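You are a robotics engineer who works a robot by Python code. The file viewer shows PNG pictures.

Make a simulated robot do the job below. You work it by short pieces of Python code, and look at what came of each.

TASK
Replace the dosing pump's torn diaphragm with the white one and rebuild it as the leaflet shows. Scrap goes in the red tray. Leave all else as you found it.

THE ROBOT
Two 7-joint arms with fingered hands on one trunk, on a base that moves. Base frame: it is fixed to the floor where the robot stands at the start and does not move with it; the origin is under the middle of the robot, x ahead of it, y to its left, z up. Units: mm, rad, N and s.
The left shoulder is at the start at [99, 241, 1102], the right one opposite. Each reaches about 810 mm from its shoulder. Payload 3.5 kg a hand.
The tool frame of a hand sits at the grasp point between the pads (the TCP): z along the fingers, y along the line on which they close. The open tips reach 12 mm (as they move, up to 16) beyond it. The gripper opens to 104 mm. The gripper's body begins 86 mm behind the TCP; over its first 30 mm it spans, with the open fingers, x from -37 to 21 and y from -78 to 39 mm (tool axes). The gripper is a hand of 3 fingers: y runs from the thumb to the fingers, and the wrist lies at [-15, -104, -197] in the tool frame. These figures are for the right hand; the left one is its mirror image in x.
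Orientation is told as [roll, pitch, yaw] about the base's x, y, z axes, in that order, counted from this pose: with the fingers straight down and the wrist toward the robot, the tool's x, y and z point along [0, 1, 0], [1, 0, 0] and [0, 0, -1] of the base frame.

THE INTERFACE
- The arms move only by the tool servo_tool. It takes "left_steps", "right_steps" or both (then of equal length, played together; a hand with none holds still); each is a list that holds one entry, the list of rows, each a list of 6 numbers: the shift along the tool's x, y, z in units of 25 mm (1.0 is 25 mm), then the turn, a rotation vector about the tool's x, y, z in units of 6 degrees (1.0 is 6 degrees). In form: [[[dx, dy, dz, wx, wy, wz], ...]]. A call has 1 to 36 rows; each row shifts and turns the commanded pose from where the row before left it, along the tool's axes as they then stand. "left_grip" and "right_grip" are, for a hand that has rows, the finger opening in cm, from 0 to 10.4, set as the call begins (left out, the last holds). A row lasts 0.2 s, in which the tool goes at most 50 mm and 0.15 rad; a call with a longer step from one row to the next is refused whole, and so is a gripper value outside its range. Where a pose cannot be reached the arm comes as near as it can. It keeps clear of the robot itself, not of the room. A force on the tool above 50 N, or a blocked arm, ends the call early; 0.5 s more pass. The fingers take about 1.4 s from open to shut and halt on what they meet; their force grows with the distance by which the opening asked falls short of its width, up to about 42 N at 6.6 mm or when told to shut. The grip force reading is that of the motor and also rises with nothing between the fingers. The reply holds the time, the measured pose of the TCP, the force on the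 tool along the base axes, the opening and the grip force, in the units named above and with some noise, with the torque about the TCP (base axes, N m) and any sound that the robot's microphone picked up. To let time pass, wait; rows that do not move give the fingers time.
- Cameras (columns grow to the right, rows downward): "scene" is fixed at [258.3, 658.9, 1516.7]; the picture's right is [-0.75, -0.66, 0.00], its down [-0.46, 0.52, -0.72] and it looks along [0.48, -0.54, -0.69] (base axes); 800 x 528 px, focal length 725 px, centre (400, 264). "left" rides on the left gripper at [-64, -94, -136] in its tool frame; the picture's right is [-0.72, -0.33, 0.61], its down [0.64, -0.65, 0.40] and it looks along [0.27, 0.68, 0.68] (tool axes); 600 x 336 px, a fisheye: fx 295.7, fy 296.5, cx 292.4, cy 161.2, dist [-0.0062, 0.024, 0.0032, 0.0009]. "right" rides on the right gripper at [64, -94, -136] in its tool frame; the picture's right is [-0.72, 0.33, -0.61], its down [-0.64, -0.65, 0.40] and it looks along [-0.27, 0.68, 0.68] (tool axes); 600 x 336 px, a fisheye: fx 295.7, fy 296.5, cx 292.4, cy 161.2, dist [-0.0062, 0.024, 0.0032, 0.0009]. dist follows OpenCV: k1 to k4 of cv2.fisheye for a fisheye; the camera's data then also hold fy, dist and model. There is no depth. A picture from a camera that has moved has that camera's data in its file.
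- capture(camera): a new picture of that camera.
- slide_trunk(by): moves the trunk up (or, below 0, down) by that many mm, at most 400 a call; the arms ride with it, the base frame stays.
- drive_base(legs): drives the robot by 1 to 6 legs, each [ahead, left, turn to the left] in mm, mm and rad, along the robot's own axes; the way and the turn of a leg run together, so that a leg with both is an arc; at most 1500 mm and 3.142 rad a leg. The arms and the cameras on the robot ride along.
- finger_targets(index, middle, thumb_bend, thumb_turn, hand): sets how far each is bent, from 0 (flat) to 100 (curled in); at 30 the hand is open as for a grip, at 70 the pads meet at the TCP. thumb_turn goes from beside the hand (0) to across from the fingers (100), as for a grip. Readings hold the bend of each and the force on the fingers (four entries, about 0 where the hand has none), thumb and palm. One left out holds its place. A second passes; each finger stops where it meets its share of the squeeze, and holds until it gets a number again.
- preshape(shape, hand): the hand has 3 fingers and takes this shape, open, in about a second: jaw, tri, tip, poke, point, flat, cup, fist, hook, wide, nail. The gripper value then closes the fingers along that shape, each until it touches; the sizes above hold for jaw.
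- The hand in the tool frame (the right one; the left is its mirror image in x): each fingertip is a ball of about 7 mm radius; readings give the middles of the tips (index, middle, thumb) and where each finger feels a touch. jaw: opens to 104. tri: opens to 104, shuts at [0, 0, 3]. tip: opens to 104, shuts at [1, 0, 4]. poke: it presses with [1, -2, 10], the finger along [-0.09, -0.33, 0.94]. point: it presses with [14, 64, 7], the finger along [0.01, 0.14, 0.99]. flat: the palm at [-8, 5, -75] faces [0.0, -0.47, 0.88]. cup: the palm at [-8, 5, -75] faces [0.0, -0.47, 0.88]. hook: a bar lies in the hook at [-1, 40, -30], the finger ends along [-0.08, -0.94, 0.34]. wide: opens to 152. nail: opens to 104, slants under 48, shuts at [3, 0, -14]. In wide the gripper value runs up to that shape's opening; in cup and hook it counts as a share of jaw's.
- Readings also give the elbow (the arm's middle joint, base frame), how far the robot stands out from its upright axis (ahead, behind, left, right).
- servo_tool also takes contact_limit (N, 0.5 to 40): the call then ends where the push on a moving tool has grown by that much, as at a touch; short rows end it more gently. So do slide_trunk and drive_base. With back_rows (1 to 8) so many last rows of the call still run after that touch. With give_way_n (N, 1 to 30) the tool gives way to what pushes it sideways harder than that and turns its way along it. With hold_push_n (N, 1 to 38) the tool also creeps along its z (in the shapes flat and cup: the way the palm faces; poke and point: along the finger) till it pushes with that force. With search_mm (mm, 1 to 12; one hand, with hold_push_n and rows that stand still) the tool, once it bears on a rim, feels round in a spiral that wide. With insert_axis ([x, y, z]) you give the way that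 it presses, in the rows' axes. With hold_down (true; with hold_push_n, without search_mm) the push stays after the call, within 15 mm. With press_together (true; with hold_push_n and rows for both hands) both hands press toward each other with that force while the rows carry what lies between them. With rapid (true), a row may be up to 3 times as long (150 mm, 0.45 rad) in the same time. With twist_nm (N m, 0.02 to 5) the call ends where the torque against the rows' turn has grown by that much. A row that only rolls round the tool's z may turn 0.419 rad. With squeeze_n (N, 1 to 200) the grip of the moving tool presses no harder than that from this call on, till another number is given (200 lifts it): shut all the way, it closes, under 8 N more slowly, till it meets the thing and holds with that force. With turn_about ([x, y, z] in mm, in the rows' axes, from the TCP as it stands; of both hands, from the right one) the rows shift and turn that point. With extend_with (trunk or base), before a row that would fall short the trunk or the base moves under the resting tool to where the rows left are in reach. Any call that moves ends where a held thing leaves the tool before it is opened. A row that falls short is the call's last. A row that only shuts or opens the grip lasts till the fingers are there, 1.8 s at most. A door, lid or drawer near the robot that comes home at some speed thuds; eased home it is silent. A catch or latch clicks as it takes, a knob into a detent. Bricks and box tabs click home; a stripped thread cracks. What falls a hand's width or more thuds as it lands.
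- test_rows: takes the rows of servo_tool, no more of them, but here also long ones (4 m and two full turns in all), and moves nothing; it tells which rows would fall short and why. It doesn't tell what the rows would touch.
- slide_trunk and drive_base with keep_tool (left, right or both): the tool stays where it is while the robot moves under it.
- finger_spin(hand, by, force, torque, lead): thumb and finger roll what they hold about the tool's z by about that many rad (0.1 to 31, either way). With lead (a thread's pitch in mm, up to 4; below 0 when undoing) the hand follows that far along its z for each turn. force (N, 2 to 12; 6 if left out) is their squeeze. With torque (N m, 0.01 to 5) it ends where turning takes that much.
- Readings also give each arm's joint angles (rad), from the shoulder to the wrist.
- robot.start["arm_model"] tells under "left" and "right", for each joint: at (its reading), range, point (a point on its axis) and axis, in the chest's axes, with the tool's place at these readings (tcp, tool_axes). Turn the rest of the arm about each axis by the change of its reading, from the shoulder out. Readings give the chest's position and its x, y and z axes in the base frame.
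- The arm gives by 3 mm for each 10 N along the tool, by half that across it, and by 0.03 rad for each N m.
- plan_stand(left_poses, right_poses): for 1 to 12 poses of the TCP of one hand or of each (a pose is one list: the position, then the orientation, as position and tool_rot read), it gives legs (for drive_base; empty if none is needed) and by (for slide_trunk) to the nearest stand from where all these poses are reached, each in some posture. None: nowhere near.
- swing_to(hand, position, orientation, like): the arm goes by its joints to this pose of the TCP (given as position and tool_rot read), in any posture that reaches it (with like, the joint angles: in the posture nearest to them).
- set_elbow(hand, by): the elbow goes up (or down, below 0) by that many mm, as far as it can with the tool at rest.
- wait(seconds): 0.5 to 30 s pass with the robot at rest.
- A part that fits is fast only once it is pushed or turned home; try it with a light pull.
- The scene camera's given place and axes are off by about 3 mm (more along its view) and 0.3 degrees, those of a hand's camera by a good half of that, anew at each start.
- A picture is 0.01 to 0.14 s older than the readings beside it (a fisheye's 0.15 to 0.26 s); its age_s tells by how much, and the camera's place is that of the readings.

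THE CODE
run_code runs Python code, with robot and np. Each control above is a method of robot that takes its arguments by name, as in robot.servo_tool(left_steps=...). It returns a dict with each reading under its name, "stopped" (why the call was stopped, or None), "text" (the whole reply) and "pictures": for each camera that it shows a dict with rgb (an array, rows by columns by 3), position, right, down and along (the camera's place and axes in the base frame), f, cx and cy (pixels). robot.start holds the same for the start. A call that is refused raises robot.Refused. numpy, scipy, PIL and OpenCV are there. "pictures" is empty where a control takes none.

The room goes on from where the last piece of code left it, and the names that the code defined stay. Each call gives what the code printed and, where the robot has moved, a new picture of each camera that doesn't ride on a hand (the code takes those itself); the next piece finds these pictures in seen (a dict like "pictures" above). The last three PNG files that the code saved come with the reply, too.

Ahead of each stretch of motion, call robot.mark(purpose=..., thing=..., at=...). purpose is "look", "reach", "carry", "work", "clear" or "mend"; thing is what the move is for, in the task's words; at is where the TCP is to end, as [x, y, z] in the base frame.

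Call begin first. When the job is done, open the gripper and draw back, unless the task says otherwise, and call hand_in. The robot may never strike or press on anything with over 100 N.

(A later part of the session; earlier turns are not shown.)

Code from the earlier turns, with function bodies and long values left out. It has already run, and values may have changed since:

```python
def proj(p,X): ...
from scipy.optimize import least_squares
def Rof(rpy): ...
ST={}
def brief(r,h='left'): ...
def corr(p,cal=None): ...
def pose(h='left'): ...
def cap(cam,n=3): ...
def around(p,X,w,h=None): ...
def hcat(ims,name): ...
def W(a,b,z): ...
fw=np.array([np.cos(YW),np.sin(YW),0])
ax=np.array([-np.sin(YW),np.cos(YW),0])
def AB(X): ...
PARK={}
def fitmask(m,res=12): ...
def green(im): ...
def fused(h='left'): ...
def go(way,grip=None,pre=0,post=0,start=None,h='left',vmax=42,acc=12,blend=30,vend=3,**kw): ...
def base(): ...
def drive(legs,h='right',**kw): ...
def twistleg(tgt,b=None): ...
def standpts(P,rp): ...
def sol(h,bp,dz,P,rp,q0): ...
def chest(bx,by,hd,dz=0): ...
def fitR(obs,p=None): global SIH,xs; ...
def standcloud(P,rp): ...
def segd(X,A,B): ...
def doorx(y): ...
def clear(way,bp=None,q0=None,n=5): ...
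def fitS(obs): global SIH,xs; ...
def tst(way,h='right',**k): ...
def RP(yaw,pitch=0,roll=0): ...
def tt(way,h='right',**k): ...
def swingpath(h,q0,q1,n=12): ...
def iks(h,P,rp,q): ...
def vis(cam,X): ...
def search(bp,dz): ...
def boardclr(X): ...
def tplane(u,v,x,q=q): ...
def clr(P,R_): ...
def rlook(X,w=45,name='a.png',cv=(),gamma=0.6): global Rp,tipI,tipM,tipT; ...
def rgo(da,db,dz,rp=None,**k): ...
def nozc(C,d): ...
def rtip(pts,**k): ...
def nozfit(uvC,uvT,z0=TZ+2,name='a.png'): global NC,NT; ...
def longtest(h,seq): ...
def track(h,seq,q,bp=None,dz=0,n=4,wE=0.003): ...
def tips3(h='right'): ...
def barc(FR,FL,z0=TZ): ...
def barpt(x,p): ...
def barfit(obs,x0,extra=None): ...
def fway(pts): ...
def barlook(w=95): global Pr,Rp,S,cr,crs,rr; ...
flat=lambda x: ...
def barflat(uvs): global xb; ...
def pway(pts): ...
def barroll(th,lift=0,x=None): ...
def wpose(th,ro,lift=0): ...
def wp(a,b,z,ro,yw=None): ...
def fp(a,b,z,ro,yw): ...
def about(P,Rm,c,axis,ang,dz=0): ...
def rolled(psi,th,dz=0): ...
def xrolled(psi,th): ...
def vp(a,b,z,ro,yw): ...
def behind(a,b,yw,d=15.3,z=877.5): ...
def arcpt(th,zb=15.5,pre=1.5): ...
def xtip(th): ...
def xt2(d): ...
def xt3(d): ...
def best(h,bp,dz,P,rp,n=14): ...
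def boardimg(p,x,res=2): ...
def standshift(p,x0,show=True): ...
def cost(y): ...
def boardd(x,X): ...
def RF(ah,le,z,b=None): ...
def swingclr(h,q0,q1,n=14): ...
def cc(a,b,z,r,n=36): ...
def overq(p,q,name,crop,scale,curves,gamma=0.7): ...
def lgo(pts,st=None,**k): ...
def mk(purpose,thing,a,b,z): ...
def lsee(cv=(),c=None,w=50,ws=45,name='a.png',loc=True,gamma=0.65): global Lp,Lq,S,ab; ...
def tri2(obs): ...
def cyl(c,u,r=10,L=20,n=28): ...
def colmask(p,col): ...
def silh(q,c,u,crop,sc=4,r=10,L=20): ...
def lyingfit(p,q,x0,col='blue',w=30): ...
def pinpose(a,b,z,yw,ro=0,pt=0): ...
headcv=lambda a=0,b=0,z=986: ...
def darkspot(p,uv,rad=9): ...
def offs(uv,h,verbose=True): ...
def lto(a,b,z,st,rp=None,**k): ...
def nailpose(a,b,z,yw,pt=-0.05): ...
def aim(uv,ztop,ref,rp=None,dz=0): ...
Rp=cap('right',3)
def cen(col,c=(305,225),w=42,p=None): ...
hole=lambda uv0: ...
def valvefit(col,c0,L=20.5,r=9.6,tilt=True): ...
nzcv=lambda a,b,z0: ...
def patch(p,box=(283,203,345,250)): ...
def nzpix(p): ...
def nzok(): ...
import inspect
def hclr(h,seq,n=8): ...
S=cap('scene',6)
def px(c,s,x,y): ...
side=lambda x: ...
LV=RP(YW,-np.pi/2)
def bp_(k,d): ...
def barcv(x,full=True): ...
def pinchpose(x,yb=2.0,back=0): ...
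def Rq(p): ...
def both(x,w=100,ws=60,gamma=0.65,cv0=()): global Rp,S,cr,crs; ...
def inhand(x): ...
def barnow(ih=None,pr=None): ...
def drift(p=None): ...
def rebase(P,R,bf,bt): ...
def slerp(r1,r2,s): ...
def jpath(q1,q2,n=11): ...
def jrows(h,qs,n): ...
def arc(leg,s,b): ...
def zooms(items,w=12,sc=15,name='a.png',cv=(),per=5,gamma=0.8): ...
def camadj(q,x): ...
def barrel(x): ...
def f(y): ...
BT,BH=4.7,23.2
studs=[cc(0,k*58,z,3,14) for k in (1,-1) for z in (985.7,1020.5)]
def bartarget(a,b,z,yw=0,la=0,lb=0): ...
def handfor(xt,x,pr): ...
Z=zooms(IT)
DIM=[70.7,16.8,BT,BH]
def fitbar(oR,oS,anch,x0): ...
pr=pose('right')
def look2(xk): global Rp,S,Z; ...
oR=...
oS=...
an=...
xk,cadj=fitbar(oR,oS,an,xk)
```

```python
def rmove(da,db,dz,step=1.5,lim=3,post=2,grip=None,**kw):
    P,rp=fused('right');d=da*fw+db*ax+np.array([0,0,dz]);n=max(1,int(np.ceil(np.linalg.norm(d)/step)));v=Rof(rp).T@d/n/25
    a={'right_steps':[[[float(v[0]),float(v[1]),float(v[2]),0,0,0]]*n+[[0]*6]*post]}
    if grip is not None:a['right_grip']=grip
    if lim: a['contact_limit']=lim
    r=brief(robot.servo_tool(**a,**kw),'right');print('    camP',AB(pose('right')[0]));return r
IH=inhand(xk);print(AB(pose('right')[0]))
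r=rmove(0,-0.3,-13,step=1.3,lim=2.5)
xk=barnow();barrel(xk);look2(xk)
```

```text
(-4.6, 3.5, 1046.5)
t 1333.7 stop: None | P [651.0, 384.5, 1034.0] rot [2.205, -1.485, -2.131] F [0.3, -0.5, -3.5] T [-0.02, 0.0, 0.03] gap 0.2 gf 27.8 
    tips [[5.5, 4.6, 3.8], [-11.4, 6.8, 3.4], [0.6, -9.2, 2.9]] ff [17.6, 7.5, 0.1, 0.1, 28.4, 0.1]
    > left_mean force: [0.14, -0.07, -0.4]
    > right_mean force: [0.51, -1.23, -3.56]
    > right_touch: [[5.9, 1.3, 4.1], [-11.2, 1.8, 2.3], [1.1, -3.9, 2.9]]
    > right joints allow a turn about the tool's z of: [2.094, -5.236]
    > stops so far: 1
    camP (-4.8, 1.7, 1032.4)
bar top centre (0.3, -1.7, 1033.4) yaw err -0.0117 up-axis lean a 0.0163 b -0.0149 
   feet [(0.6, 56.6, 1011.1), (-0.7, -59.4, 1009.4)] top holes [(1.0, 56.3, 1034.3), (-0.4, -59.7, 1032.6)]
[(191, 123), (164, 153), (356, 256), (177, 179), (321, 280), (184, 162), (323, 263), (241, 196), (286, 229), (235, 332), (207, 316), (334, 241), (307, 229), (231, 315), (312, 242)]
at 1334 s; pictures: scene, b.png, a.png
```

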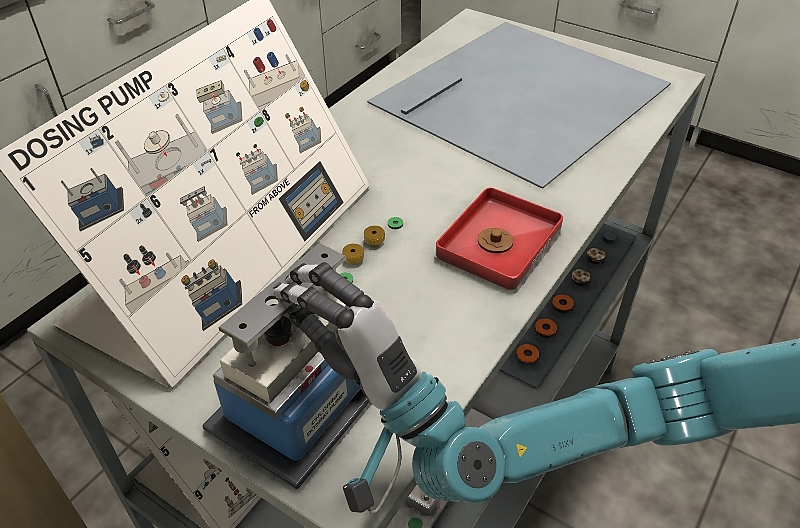

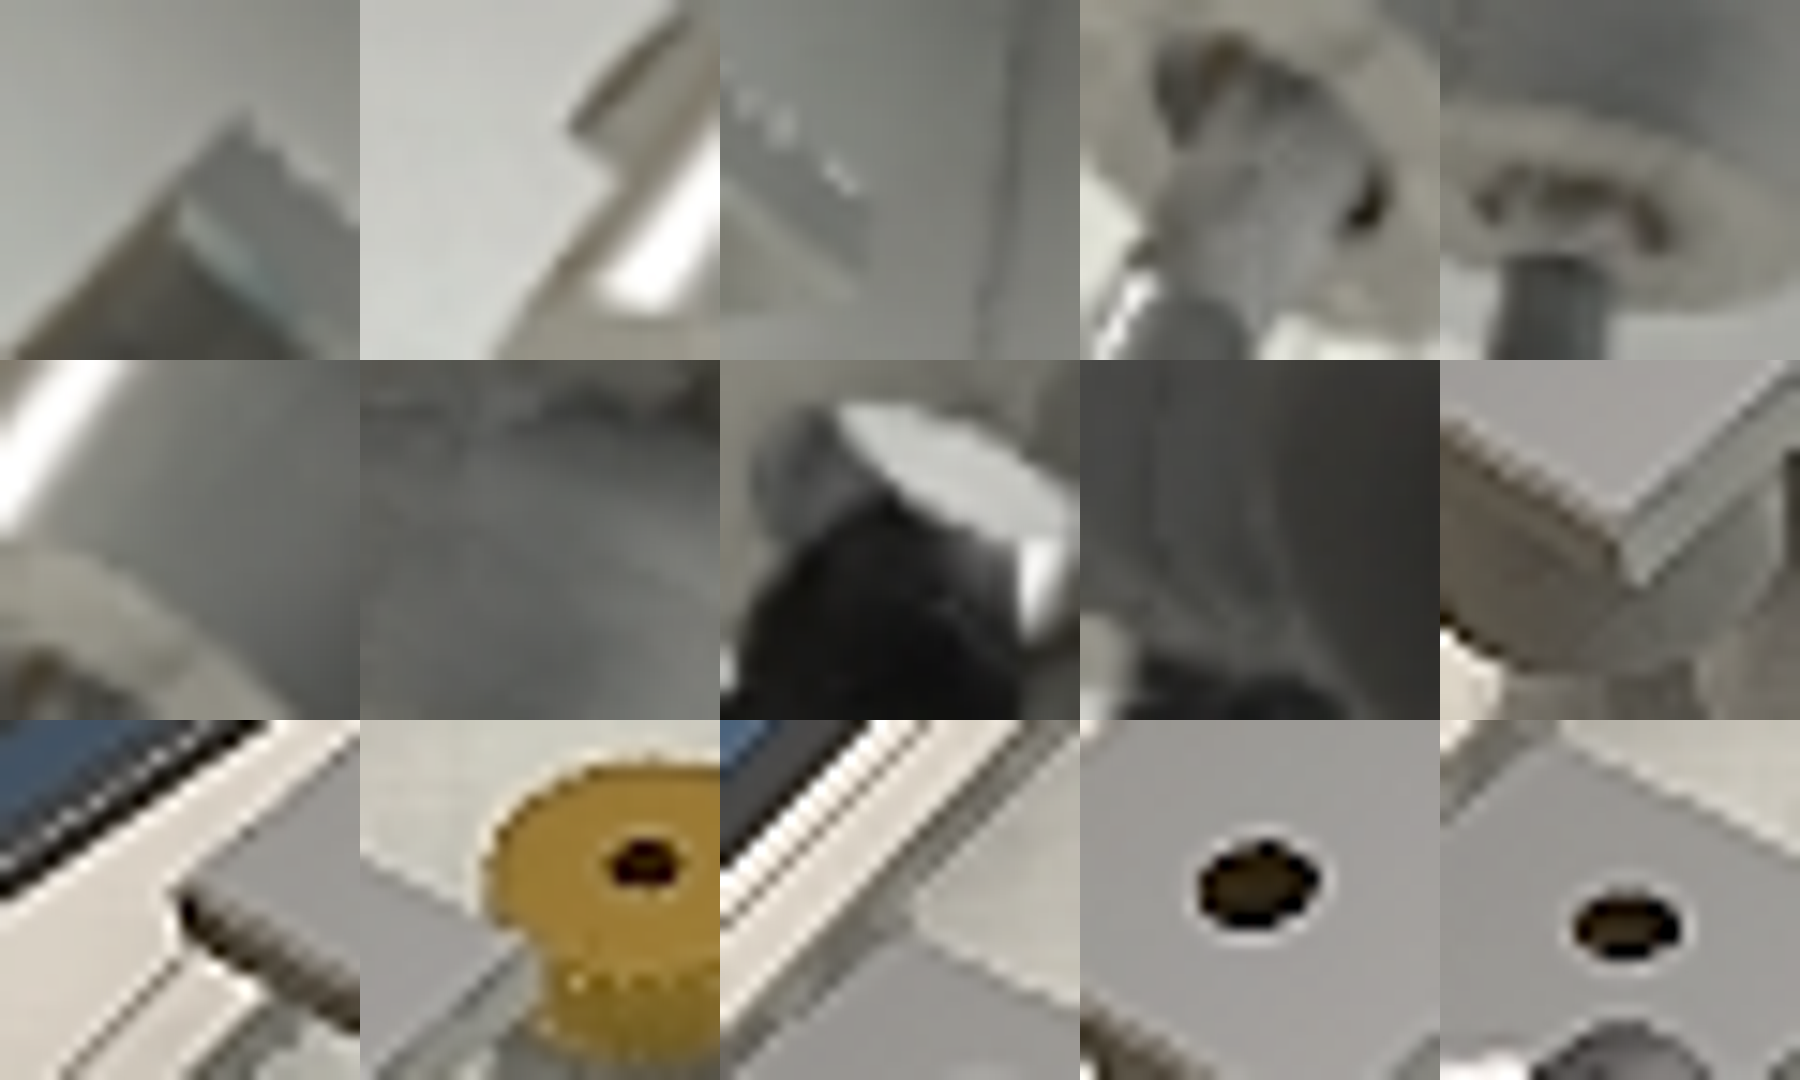

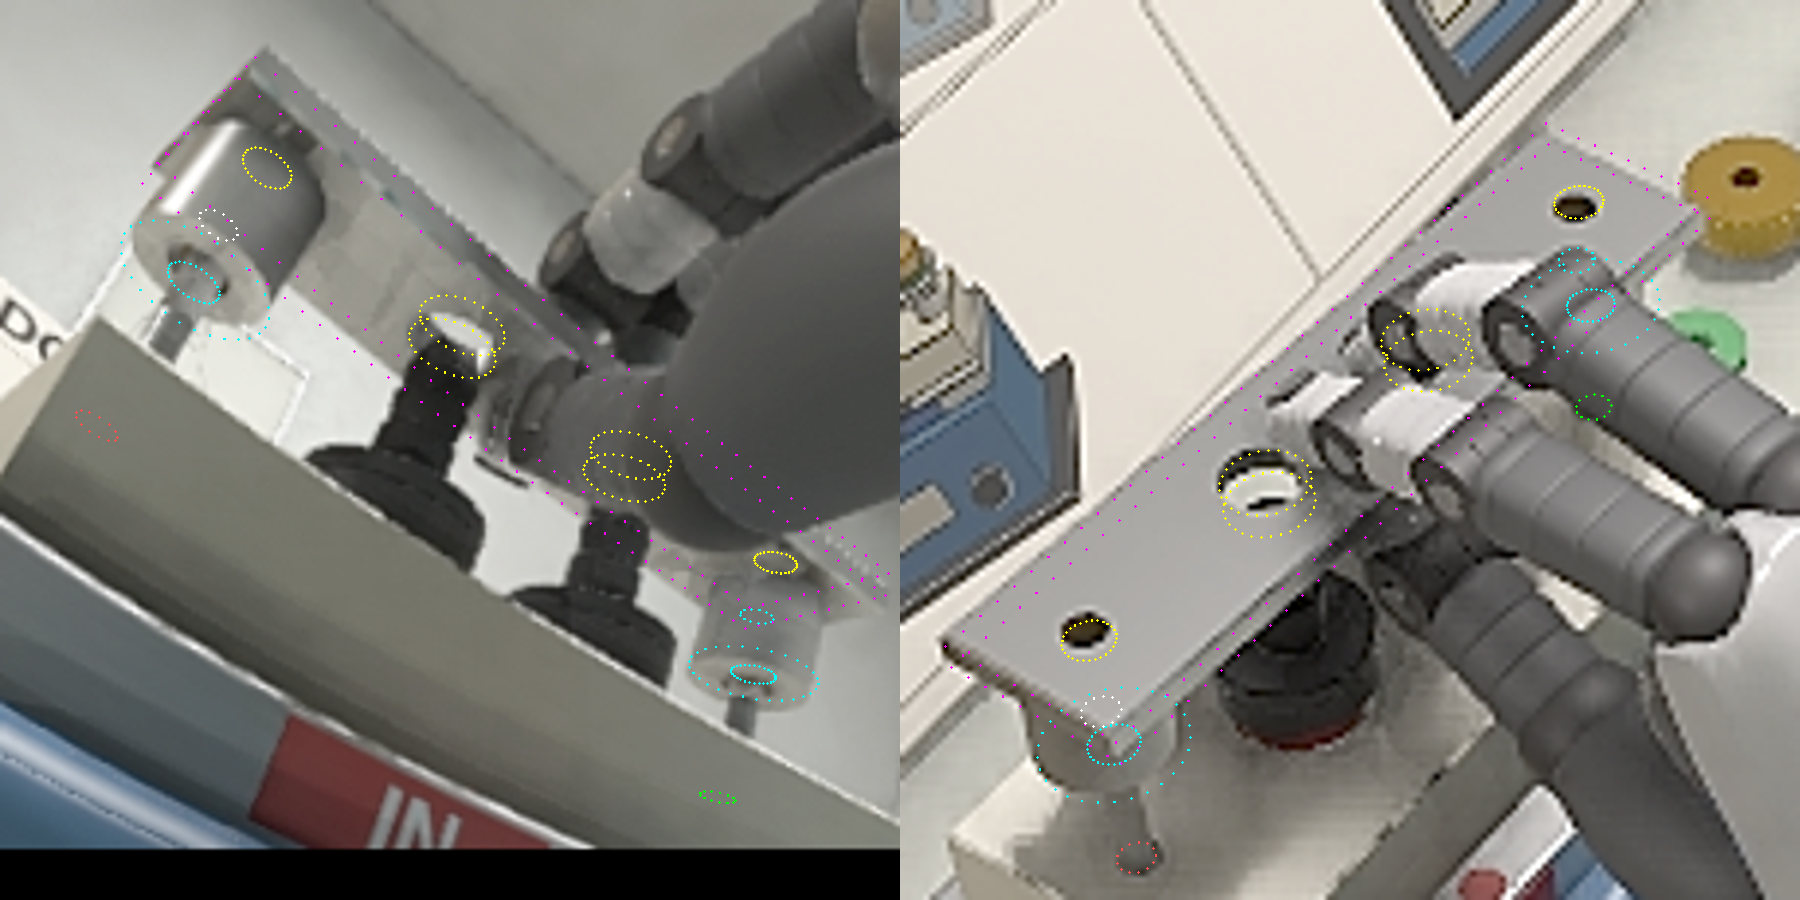

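```python
print(ST.get('t'),AB(pose('right')[0]),ST['right_finger_force'])
z_=AB(pose('right')[0])[2]
assert 1030<z_<1035,'the hand is not where I left it'
r=rmove(0,0,-9,step=1.3,lim=2.5)
xk=barnow();barrel(xk);look2(xk)
```

```text
1333.7 (-4.8, 1.7, 1032.4) 27.8
t 1335.7 stop: None | P [651.4, 384.2, 1025.0] rot [2.212, -1.485, -2.135] F [0.7, -0.1, -3.3] T [-0.05, -0.01, 0.01] gap 0.2 gf 28.2 
    tips [[5.5, 4.6, 3.8], [-12.2, 7.3, 3.4], [0.6, -9.2, 2.9]] ff [18.0, 7.2, 0.0, 0.1, 27.9, 0.1]
    > left_mean force: [0.26, -0.5, -0.25]
    > right_mean force: [0.71, -0.22, -3.2]
    > right_touch: [[6.4, 2.1, 4.1], [-11.7, 1.8, 3.5], [0.9, -4.1, 3.5]]
    > right joints allow a turn about the tool's z of: [1.571, -5.236]
    > stops so far: 1
    camP (-5.3, 3.4, 1024.8)
bar top centre (-0.2, 0.1, 1025.8) yaw err -0.0119 up-axis lean a 0.0136 b -0.0165 
   feet [(0.2, 58.4, 1003.6), (-1.2, -57.6, 1001.7)] top holes [(0.5, 58.0, 1026.8), (-0.9, -57.9, 1024.9)]
[(191, 123), (164, 153), (356, 256), (177, 179), (321, 280), (192, 155), (325, 255), (247, 188), (290, 221), (235, 339), (207, 323), (333, 248), (307, 235), (231, 322), (312, 249)]
at 1336 s; pictures: scene, b.png, a.png
```

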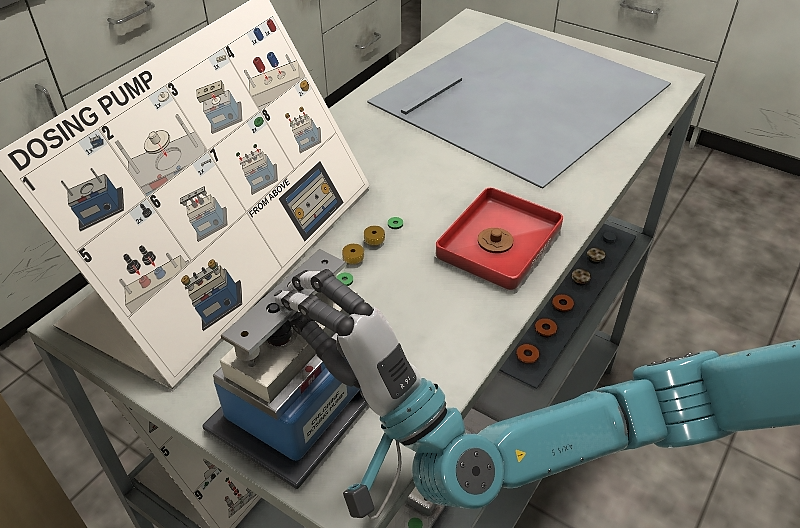

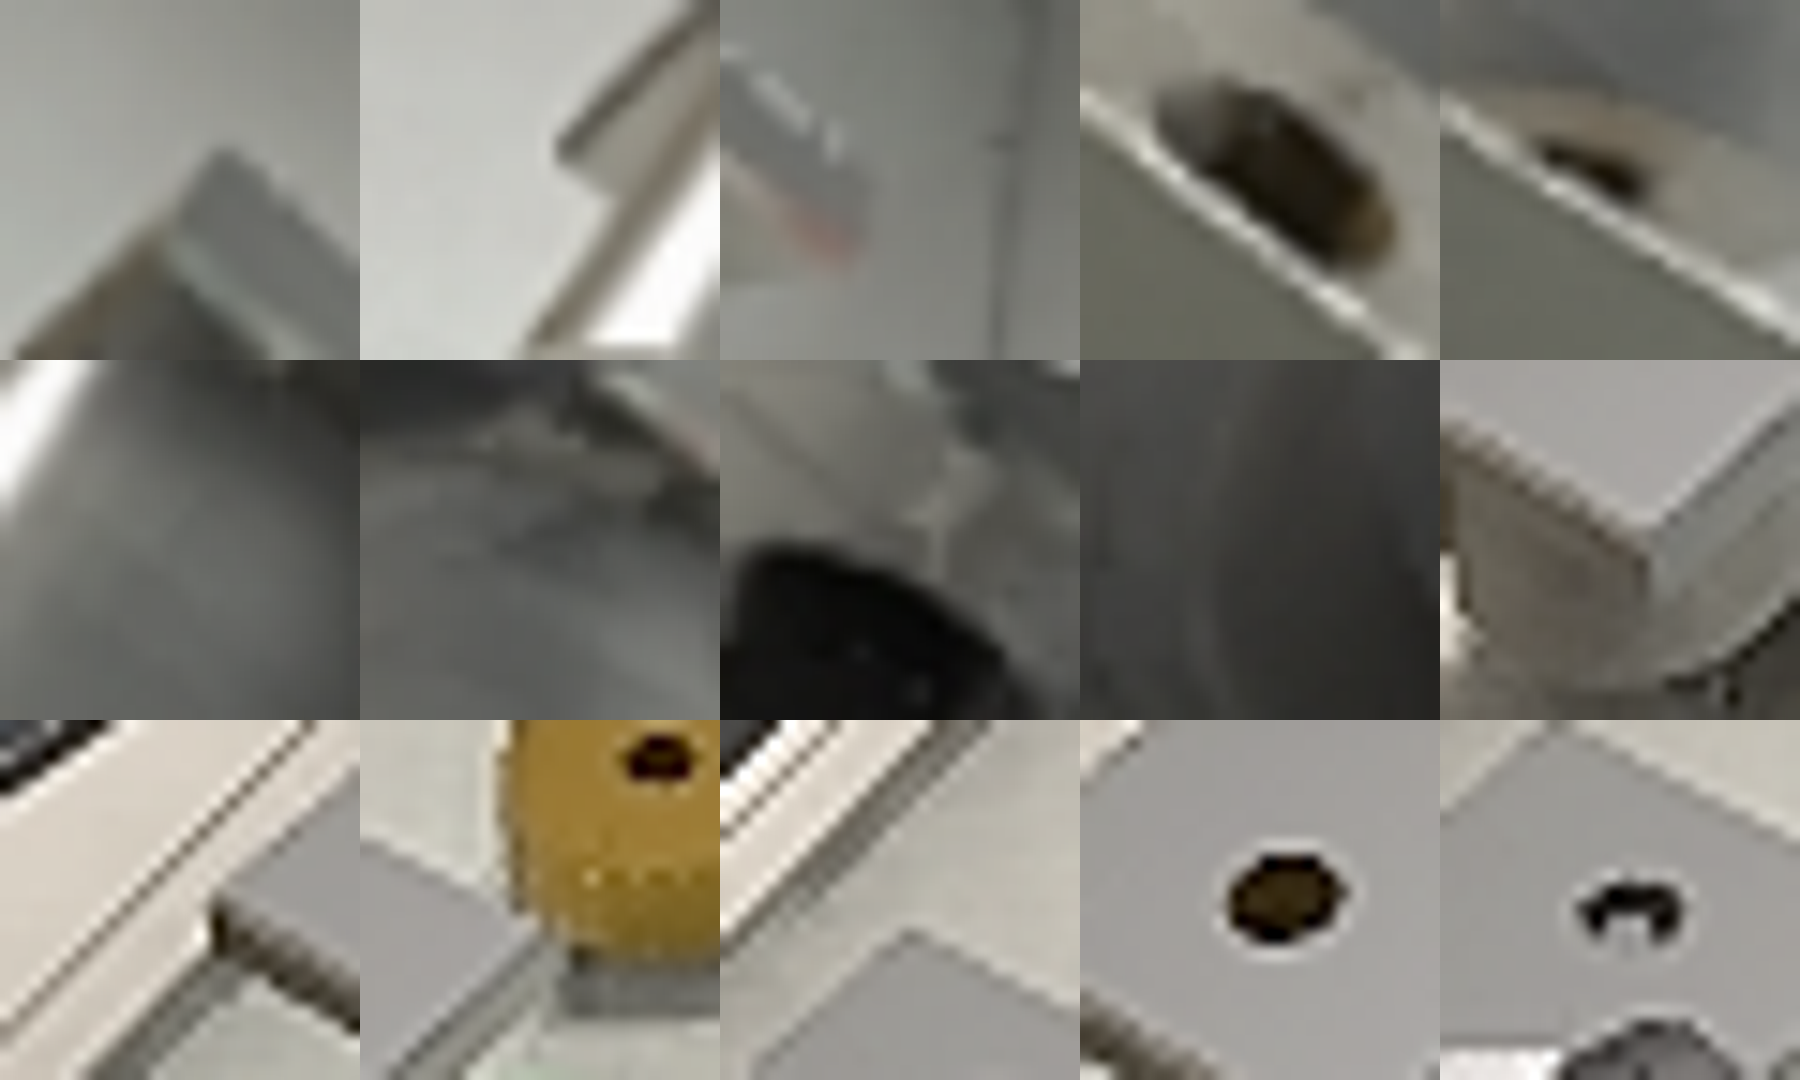

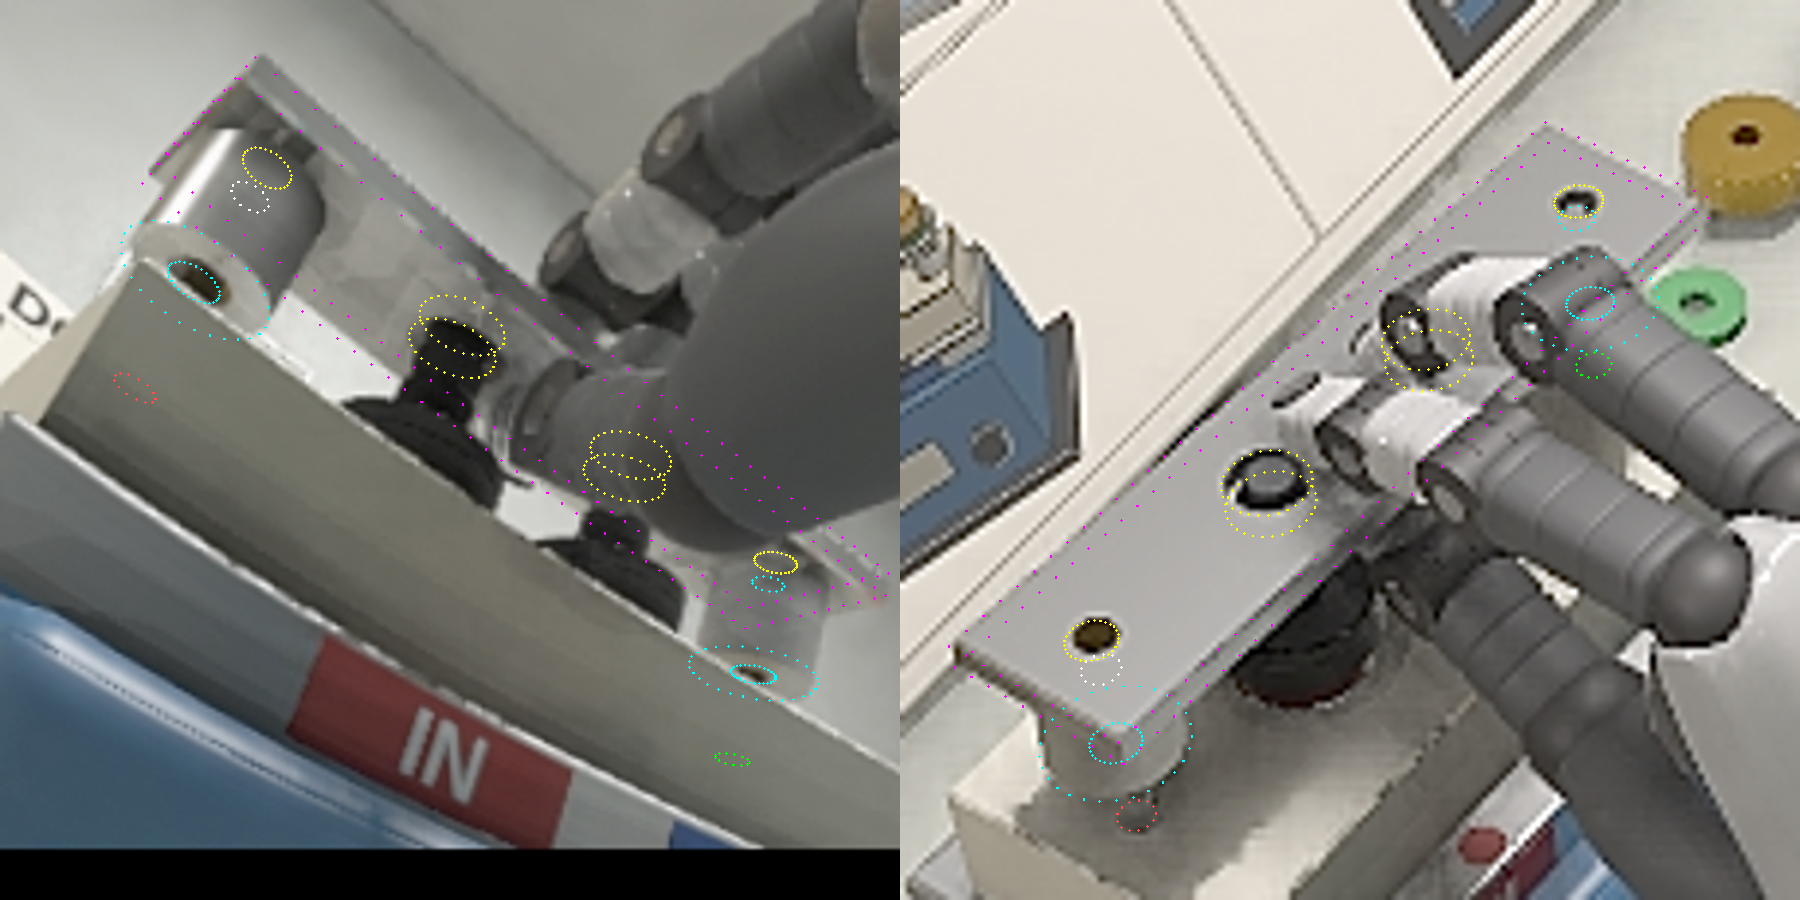

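```python
mk('clear','clamp bar',-50,3,1024)
r=rmove(-3,0,0,step=1.0,lim=None,post=1,grip=1.0)
both(bartarget(0,0,1021),w=115,ws=75,cv0=studs)
```

```text
t 1336.8 stop: None | P [649.7, 383.2, 1025.1] rot [2.212, -1.483, -2.134] F [1.2, -1.8, -0.5] T [-0.02, 0.0, 0.02] gap 9.0 gf 0.1 
    tips [[6.0, 10.0, 3.7], [-11.2, 11.8, 3.3], [0.3, -13.9, 2.9]] ff [0.0, 0.0, 0.1, 0.0, 4.7, 0.0]
    > right_touch: [-, -, [1.8, -14.0, 2.3]]
    > right joints allow a turn about the tool's z of: [1.571, -5.236]
    > stops so far: 1
    camP (-8.6, 3.4, 1023.9)
tips [(-4.4, 8.0, 1035.1), (-6.1, -9.2, 1035.6), (-4.3, 4.0, 1010.8)]
(139, 112, 369, 342) 3.9130434782608696 (212, 231, 362, 381) 6.0
at 1337 s; pictures: scene, a.png
```

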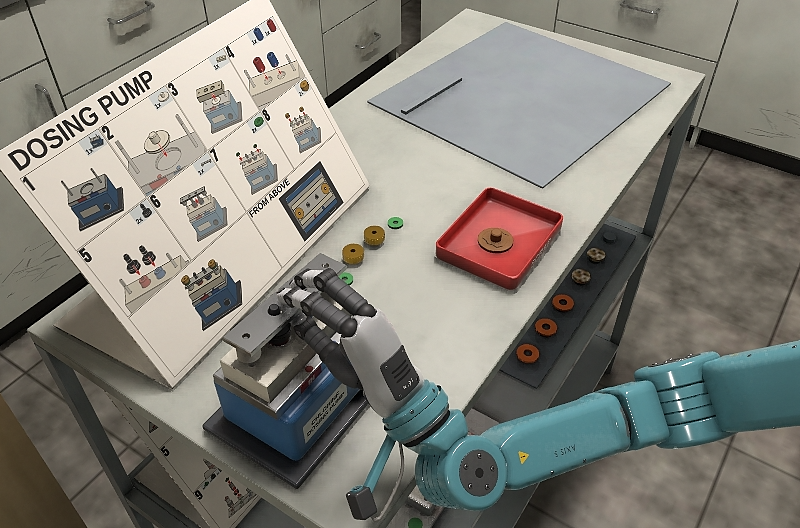

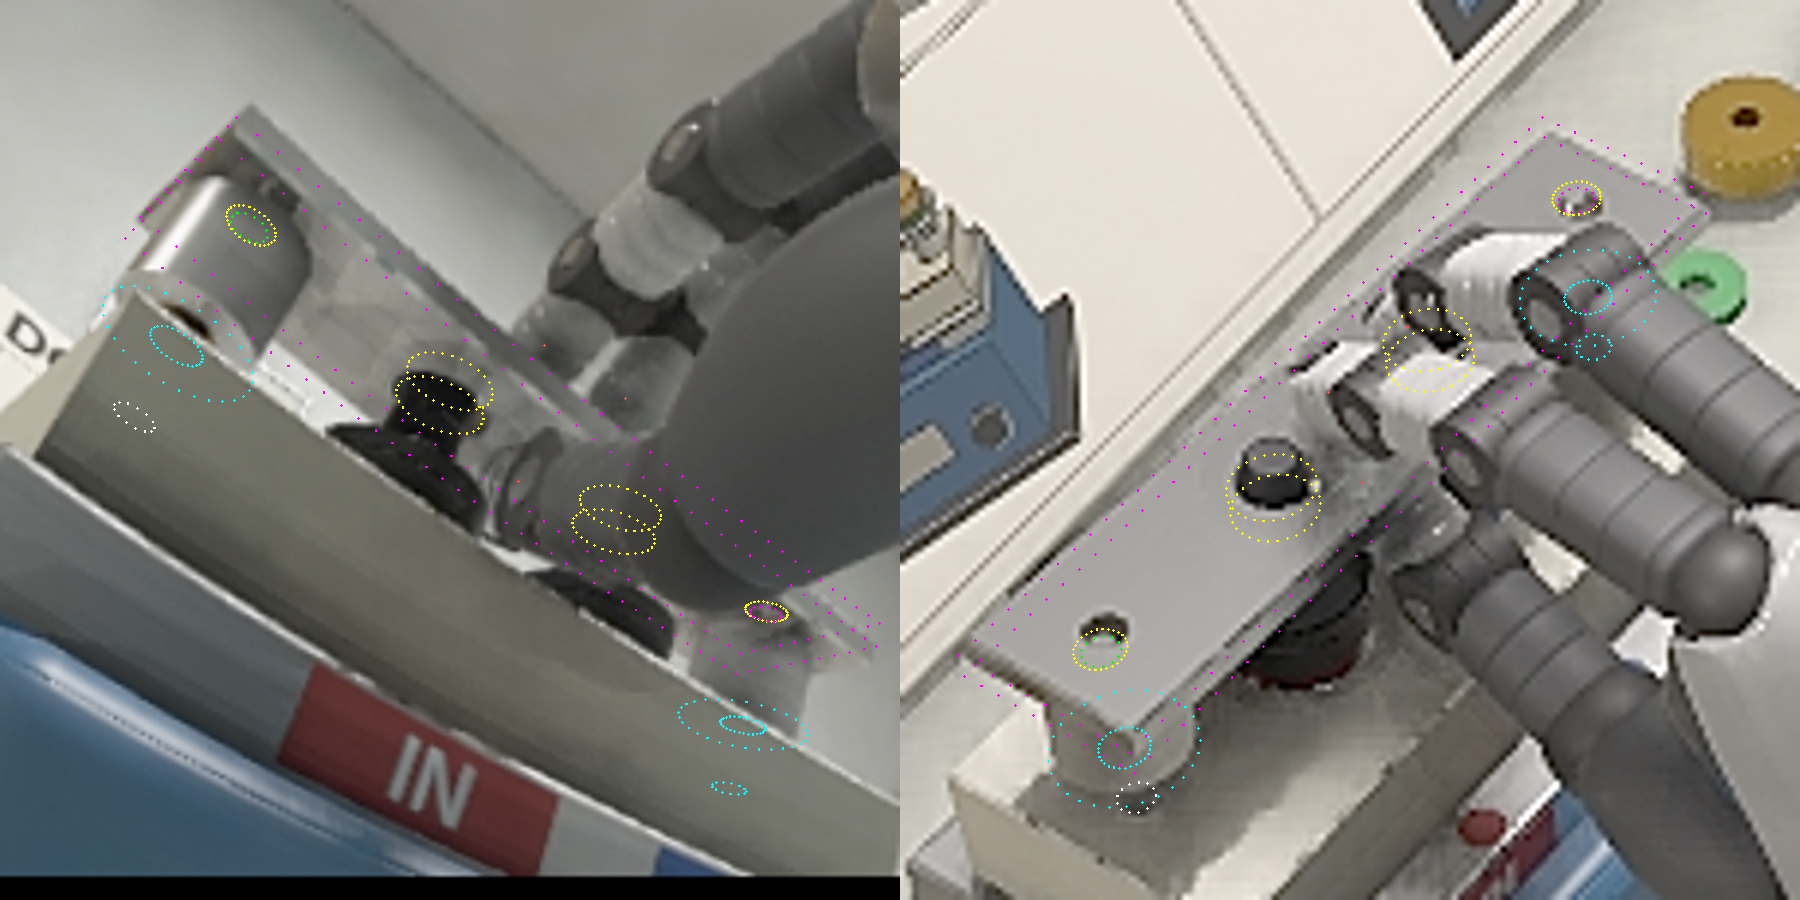

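```python
r=rmove(-32,-1.5,-1,step=2.5,lim=7,post=2)
both(bartarget(0,0,1008.9),w=115,ws=75,cv0=studs)
```

```text
t 1340.0 stop: None | P [618.1, 377.2, 1022.9] rot [2.211, -1.485, -2.134] F [0.7, 0.4, -0.1] T [-0.02, 0.0, -0.01] gap 10.8 gf 0.1 
    tips [[6.3, 12.3, 3.5], [-10.6, 12.1, 5.1], [-0.1, -13.0, 3.2]] ff [0.0, 0.1, 0.1, 0.0, 0.0, 0.1]
    > left_mean force: [-0.01, 0.18, -0.11]
    > right_mean force: [0.75, -0.06, -0.17]
    > right joints allow a turn about the tool's z of: [1.396, -5.061]
    > stops so far: 1
    camP (-39.9, 1.7, 1023.3)
tips [(-36.4, 6.7, 1035.9), (-35.9, -10.2, 1034.7), (-35.8, 2.0, 1010.3)]
(104, 136, 334, 366) 3.9130434782608696 (214, 239, 364, 389) 6.0
at 1340 s; pictures: scene, a.png
```

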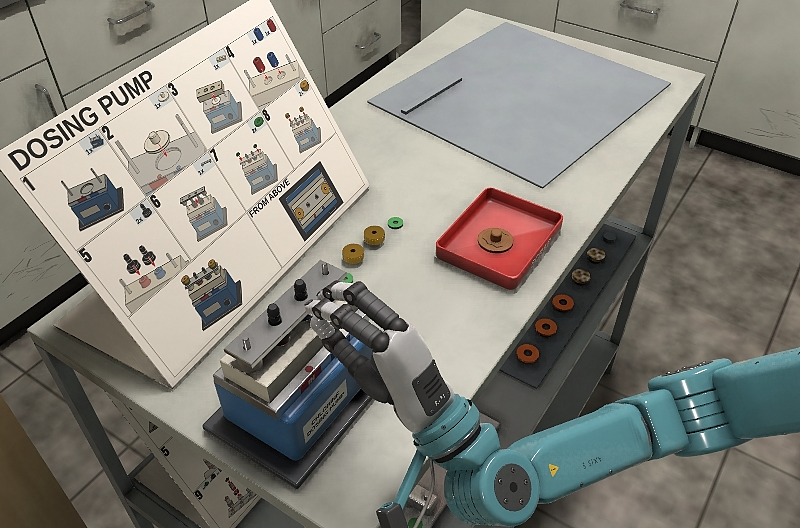

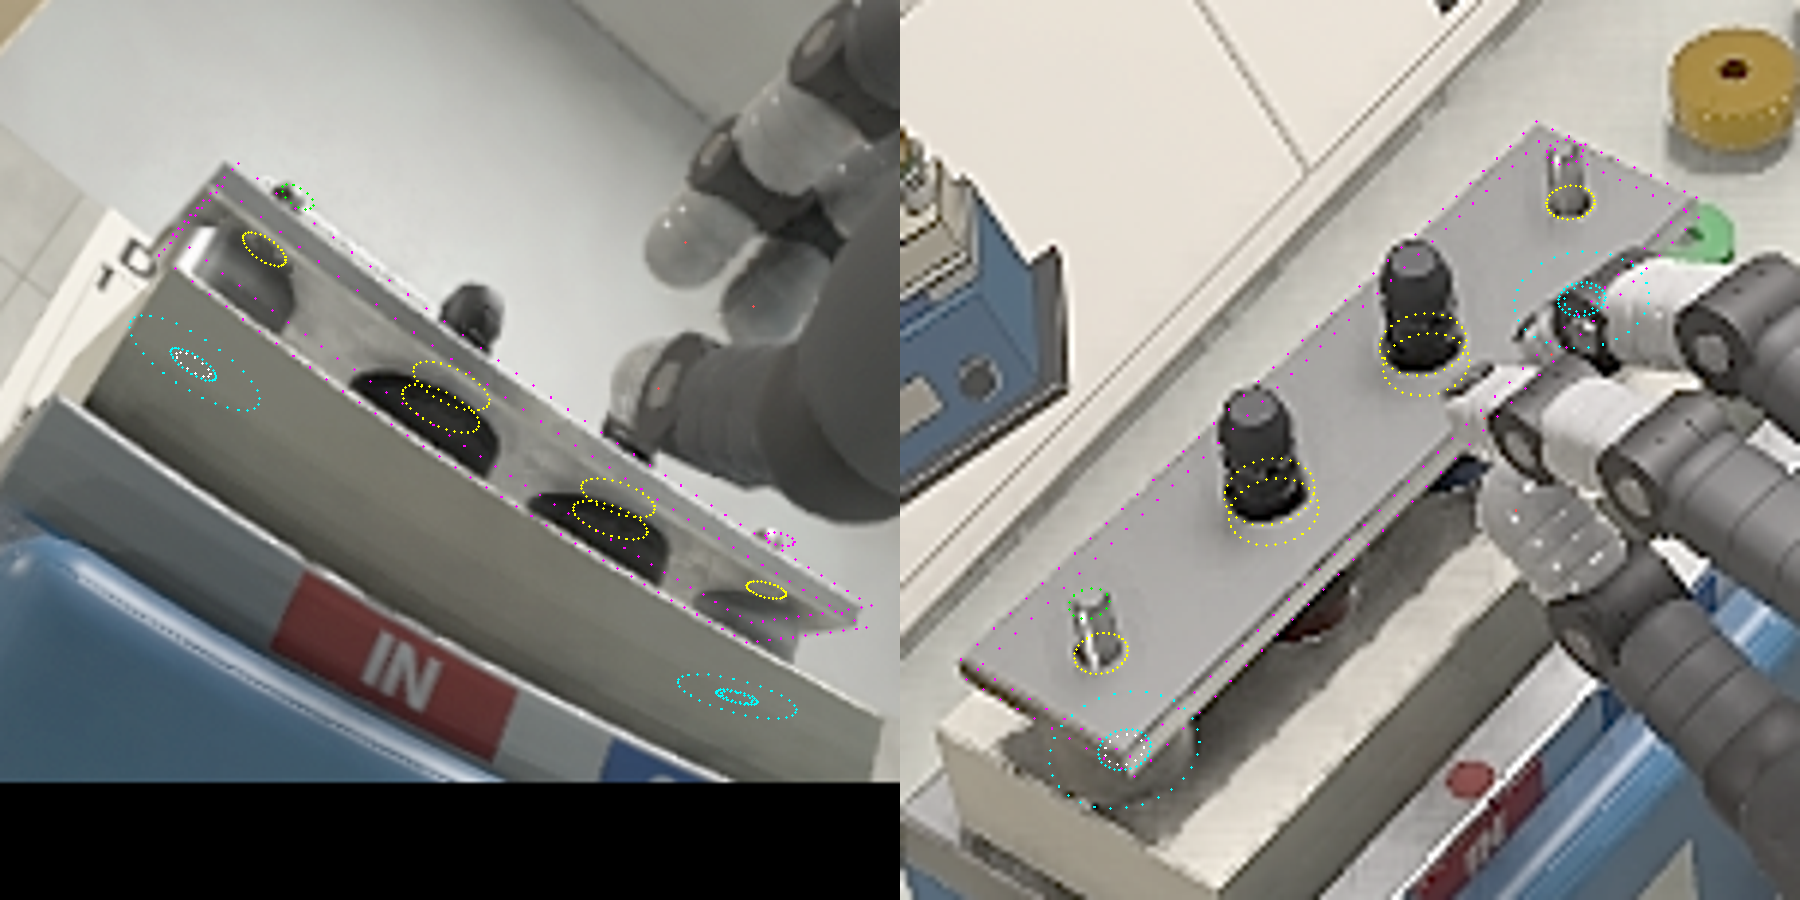

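```python
P,rp=fused('right')
mk('clear','clamp bar',-105,-10,1080)
r=go([(W(-75,0,1040),rp),(W(-105,-10,1080),LV)],grip=4.5,h='right',vmax=25,acc=8,vend=3,blend=20)
assert r['stopped'] is None
b0=base();WS=np.array([168,-88,-0.097]);leg=twistleg(WS);PL,rl=fused('left');PR,rr=fused('right')
for s_ in np.linspace(0,1,6):
    bk=arc(leg,s_,b0);pl,Rl=rebase(PL,Rof(rl),b0,bk);pr_,Rr_=rebase(PR,Rof(rr),b0,bk)
    print(bk.round(2),'left',AB(pl),'right',AB(pr_),'r elbow',AB(rebase(np.array(ST['right_elbow']),np.eye(3),b0,bk)[0]))
print({k:{kk:(np.round(vv,3).tolist() if kk!='img' else None) for kk,vv in v.items()} for k,v in PARK.items()})
```

```text
t 1341.9 stop: None | P [555.0, 357.2, 1081.7] rot [2.152, -1.566, -2.008] F [0.0, 0.6, 0.4] T [0.02, 0.02, -0.02] gap 44.7 gf 0.1 
    tips [[5.8, 29.3, 3.2], [-10.8, 29.8, 5.0], [-0.2, -30.0, 2.5]] ff [0.0, 0.1, 0.0, 0.1, 0.0, 0.0]
    > right joints allow a turn about the tool's z of: [1.222, -5.061]
    > stops so far: 1
    rows 7 camP [ 554.2  357.1 1080.4] [2.6981, -1.568, -2.5548] q [0.745, 0.274, -0.963, 2.129, -1.374, -1.065, 1.243] elbow [314.3, 68.8, 852.2]
[  1.9 310.7   0.2] left (-245.0, 543.6, 1061.3) right (-105.1, -9.6, 1081.0) r elbow (-384.4, -260.4, 852.2)
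[ 44.39 235.15   0.14] left (-184.0, 437.6, 1061.3) right (-76.8, -122.9, 1081.0) r elbow (-370.3, -356.9, 852.2)
[ 82.37 157.23   0.08] left (-129.3, 328.1, 1061.3) right (-55.3, -237.7, 1081.0) r elbow (-362.0, -454.1, 852.2)
[115.71  77.21   0.02] left (-81.1, 215.6, 1061.3) right (-40.5, -353.6, 1081.0) r elbow (-359.4, -551.6, 852.2)
[144.28  -4.63  -0.04] left (-39.7, 100.4, 1061.3) right (-32.5, -470.2, 1081.0) r elbow (-362.5, -649.0, 852.2)
[168.  -88.   -0.1] left (-5.0, -17.0, 1061.3) right (-31.4, -587.0, 1081.0) r elbow (-371.4, -746.2, 852.2)
{'nutR': {'P': [779.755, 140.093, 873.38], 'Pc': [779.41, 139.585, 872.76], 'Pr': [780.1, 140.6, 874.0], 'rp': [-0.001, 0.001, 0.139], 'img': None, 'tips': [[0.6, 17.3, 3.0], [9.5, -1.9, -59.8], [0.8, -19.5, 3.0]]}, 'nutL': {'P': [774.758, 182.339, 871.643], 'Pc': [774.616, 181.677, 870.487], 'Pr': [774.9, 183.0, 872.8], 'rp': [-0.006, 0.0, 0.141], 'img': None, 'tips': [[-0.1, 17.8, 3.5], [8.6, -3.1, -58.8], [-0.3, -19.1, 3.7]]}, 'spR': {'P': [756.244, 222.688, 854.163], 'Pc': [755.988, 222.177, 853.427], 'Pr': [756.5, 223.2, 854.9], 'rp': [-0.003, 0.002, 0.15], 'img': None, 'tips': [[-2.3, 15.6, -12.3], [9.5, -2.9, -57.5], [-2.5, -15.8, -15.0]]}, 'spL': {'P': [782.033, 99.609, 854.714], 'Pc': [782.166, 99.419, 854.127], 'Pr': [781.9, 99.8, 855.3], 'rp': [-0.003, 0.003, -0.404], 'img': None, 'tips': [[-3.0, 16.2, -13.8], [9.5, -3.4, -52.9], [-1.8, -15.0, -16.3]]}, 'nozL': {'P': [791.793, -27.591, 886.326], 'Pc': [791.386, -28.282, 886.353], 'Pr': [792.2, -26.9, 886.3], 'rp': [0.002, 0.003, 0.137], 'img': None, 'tips': [[-0.6, 11.7, 4.9], [9.0, -3.4, -55.0], [0.5, -9.9, 4.4]]}, 'headSeat': {'P': [656.571, 381.841, 978.682], 'Pc': [656.842, 381.783, 977.165], 'Pr': [656.3, 381.9, 980.2], 'rp': [-0.009, -0.0, 0.148], 'img':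 None, 'tips': [[-6.2, 33.8, 3.8], [10.7, 34.0, 4.1], [0.1, -33.1, 3.1]]}, 'headPark': {'P': [677.8, 198.117, 879.341], 'Pc': [677.199, 197.835, 879.081], 'Pr': [678.4, 198.4, 879.6], 'rp': [-0.002, 0.0, 0.141], 'img': None, 'tips': [[-6.0, 43.6, 4.7], [11.4, 43.7, 3.4], [-0.4, -46.1, 3.4]]}, 'red': {'P': [795.552, 11.545, 862.965], 'Pc': [795.105, 12.29, 863.131], 'Pr': [796.0, 10.8, 862.8], 'rp': [0.001, -0.071, 0.149], 'img': None, 'tips': [[-2.3, 13.8, -13.1], [9.5, -3.7, -59.3], [-3.7, -16.1, -15.3]]}, 'diaSeat': {'P': [657.61, 384.302, 954.084], 'Pc': [656.921, 382.504, 953.068], 'Pr': [658.3, 386.1, 955.1], 'rp': [-0.0, -0.044, 0.142], 'img': None, 'tips': [[-3.5, 10.9, -13.5], [9.8, -2.9, -57.7], [-2.6, -14.1, -15.6]]}}
at 1342 s; pictures: scene
```

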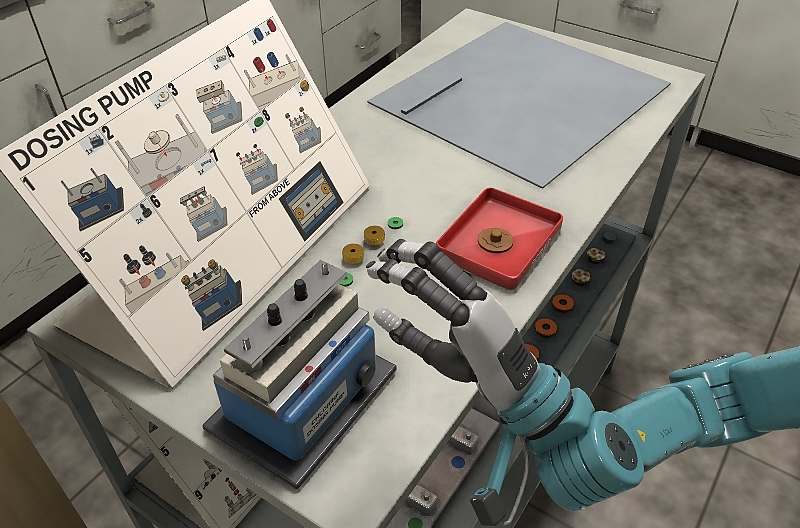

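```python
mk('reach','green spacer',74,-172,856)
r=drive([leg],h='left')
print(AB(fused('left')[0]),AB(fused('right')[0]),r['left_joint angles'])
S=cap('scene',4)
gs=lambda a,b,z:[cc(a,b,z,11),cc(a,b,z,3.5,14)]
cv=gs(74,-172,865.5)+gs(82,-297,865.5)+[cc(88,-215,876.5,14),cc(88,-255,876.5,14)]
hcat([overq(S,corr(S),None,(325,205,415,295),10,cv,0.8)],'a.png')
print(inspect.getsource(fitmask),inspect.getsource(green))
```

```text
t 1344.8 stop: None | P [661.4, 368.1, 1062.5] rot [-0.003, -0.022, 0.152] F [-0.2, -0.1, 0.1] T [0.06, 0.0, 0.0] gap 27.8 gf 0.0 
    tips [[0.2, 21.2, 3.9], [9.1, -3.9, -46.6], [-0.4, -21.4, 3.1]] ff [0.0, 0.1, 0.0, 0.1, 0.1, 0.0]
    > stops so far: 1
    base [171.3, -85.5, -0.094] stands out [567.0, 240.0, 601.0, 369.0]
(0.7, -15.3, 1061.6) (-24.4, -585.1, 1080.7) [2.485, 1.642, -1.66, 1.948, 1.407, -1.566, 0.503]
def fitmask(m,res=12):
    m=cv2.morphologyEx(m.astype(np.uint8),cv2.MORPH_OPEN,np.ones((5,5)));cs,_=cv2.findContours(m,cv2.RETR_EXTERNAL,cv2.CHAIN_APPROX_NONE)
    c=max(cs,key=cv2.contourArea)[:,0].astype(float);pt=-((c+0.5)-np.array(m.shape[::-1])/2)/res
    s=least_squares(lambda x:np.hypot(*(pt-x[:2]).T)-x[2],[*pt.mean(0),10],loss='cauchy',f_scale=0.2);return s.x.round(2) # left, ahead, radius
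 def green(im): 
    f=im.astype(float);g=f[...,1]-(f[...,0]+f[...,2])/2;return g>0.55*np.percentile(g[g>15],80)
at 1345 s; pictures: scene, a.png
```

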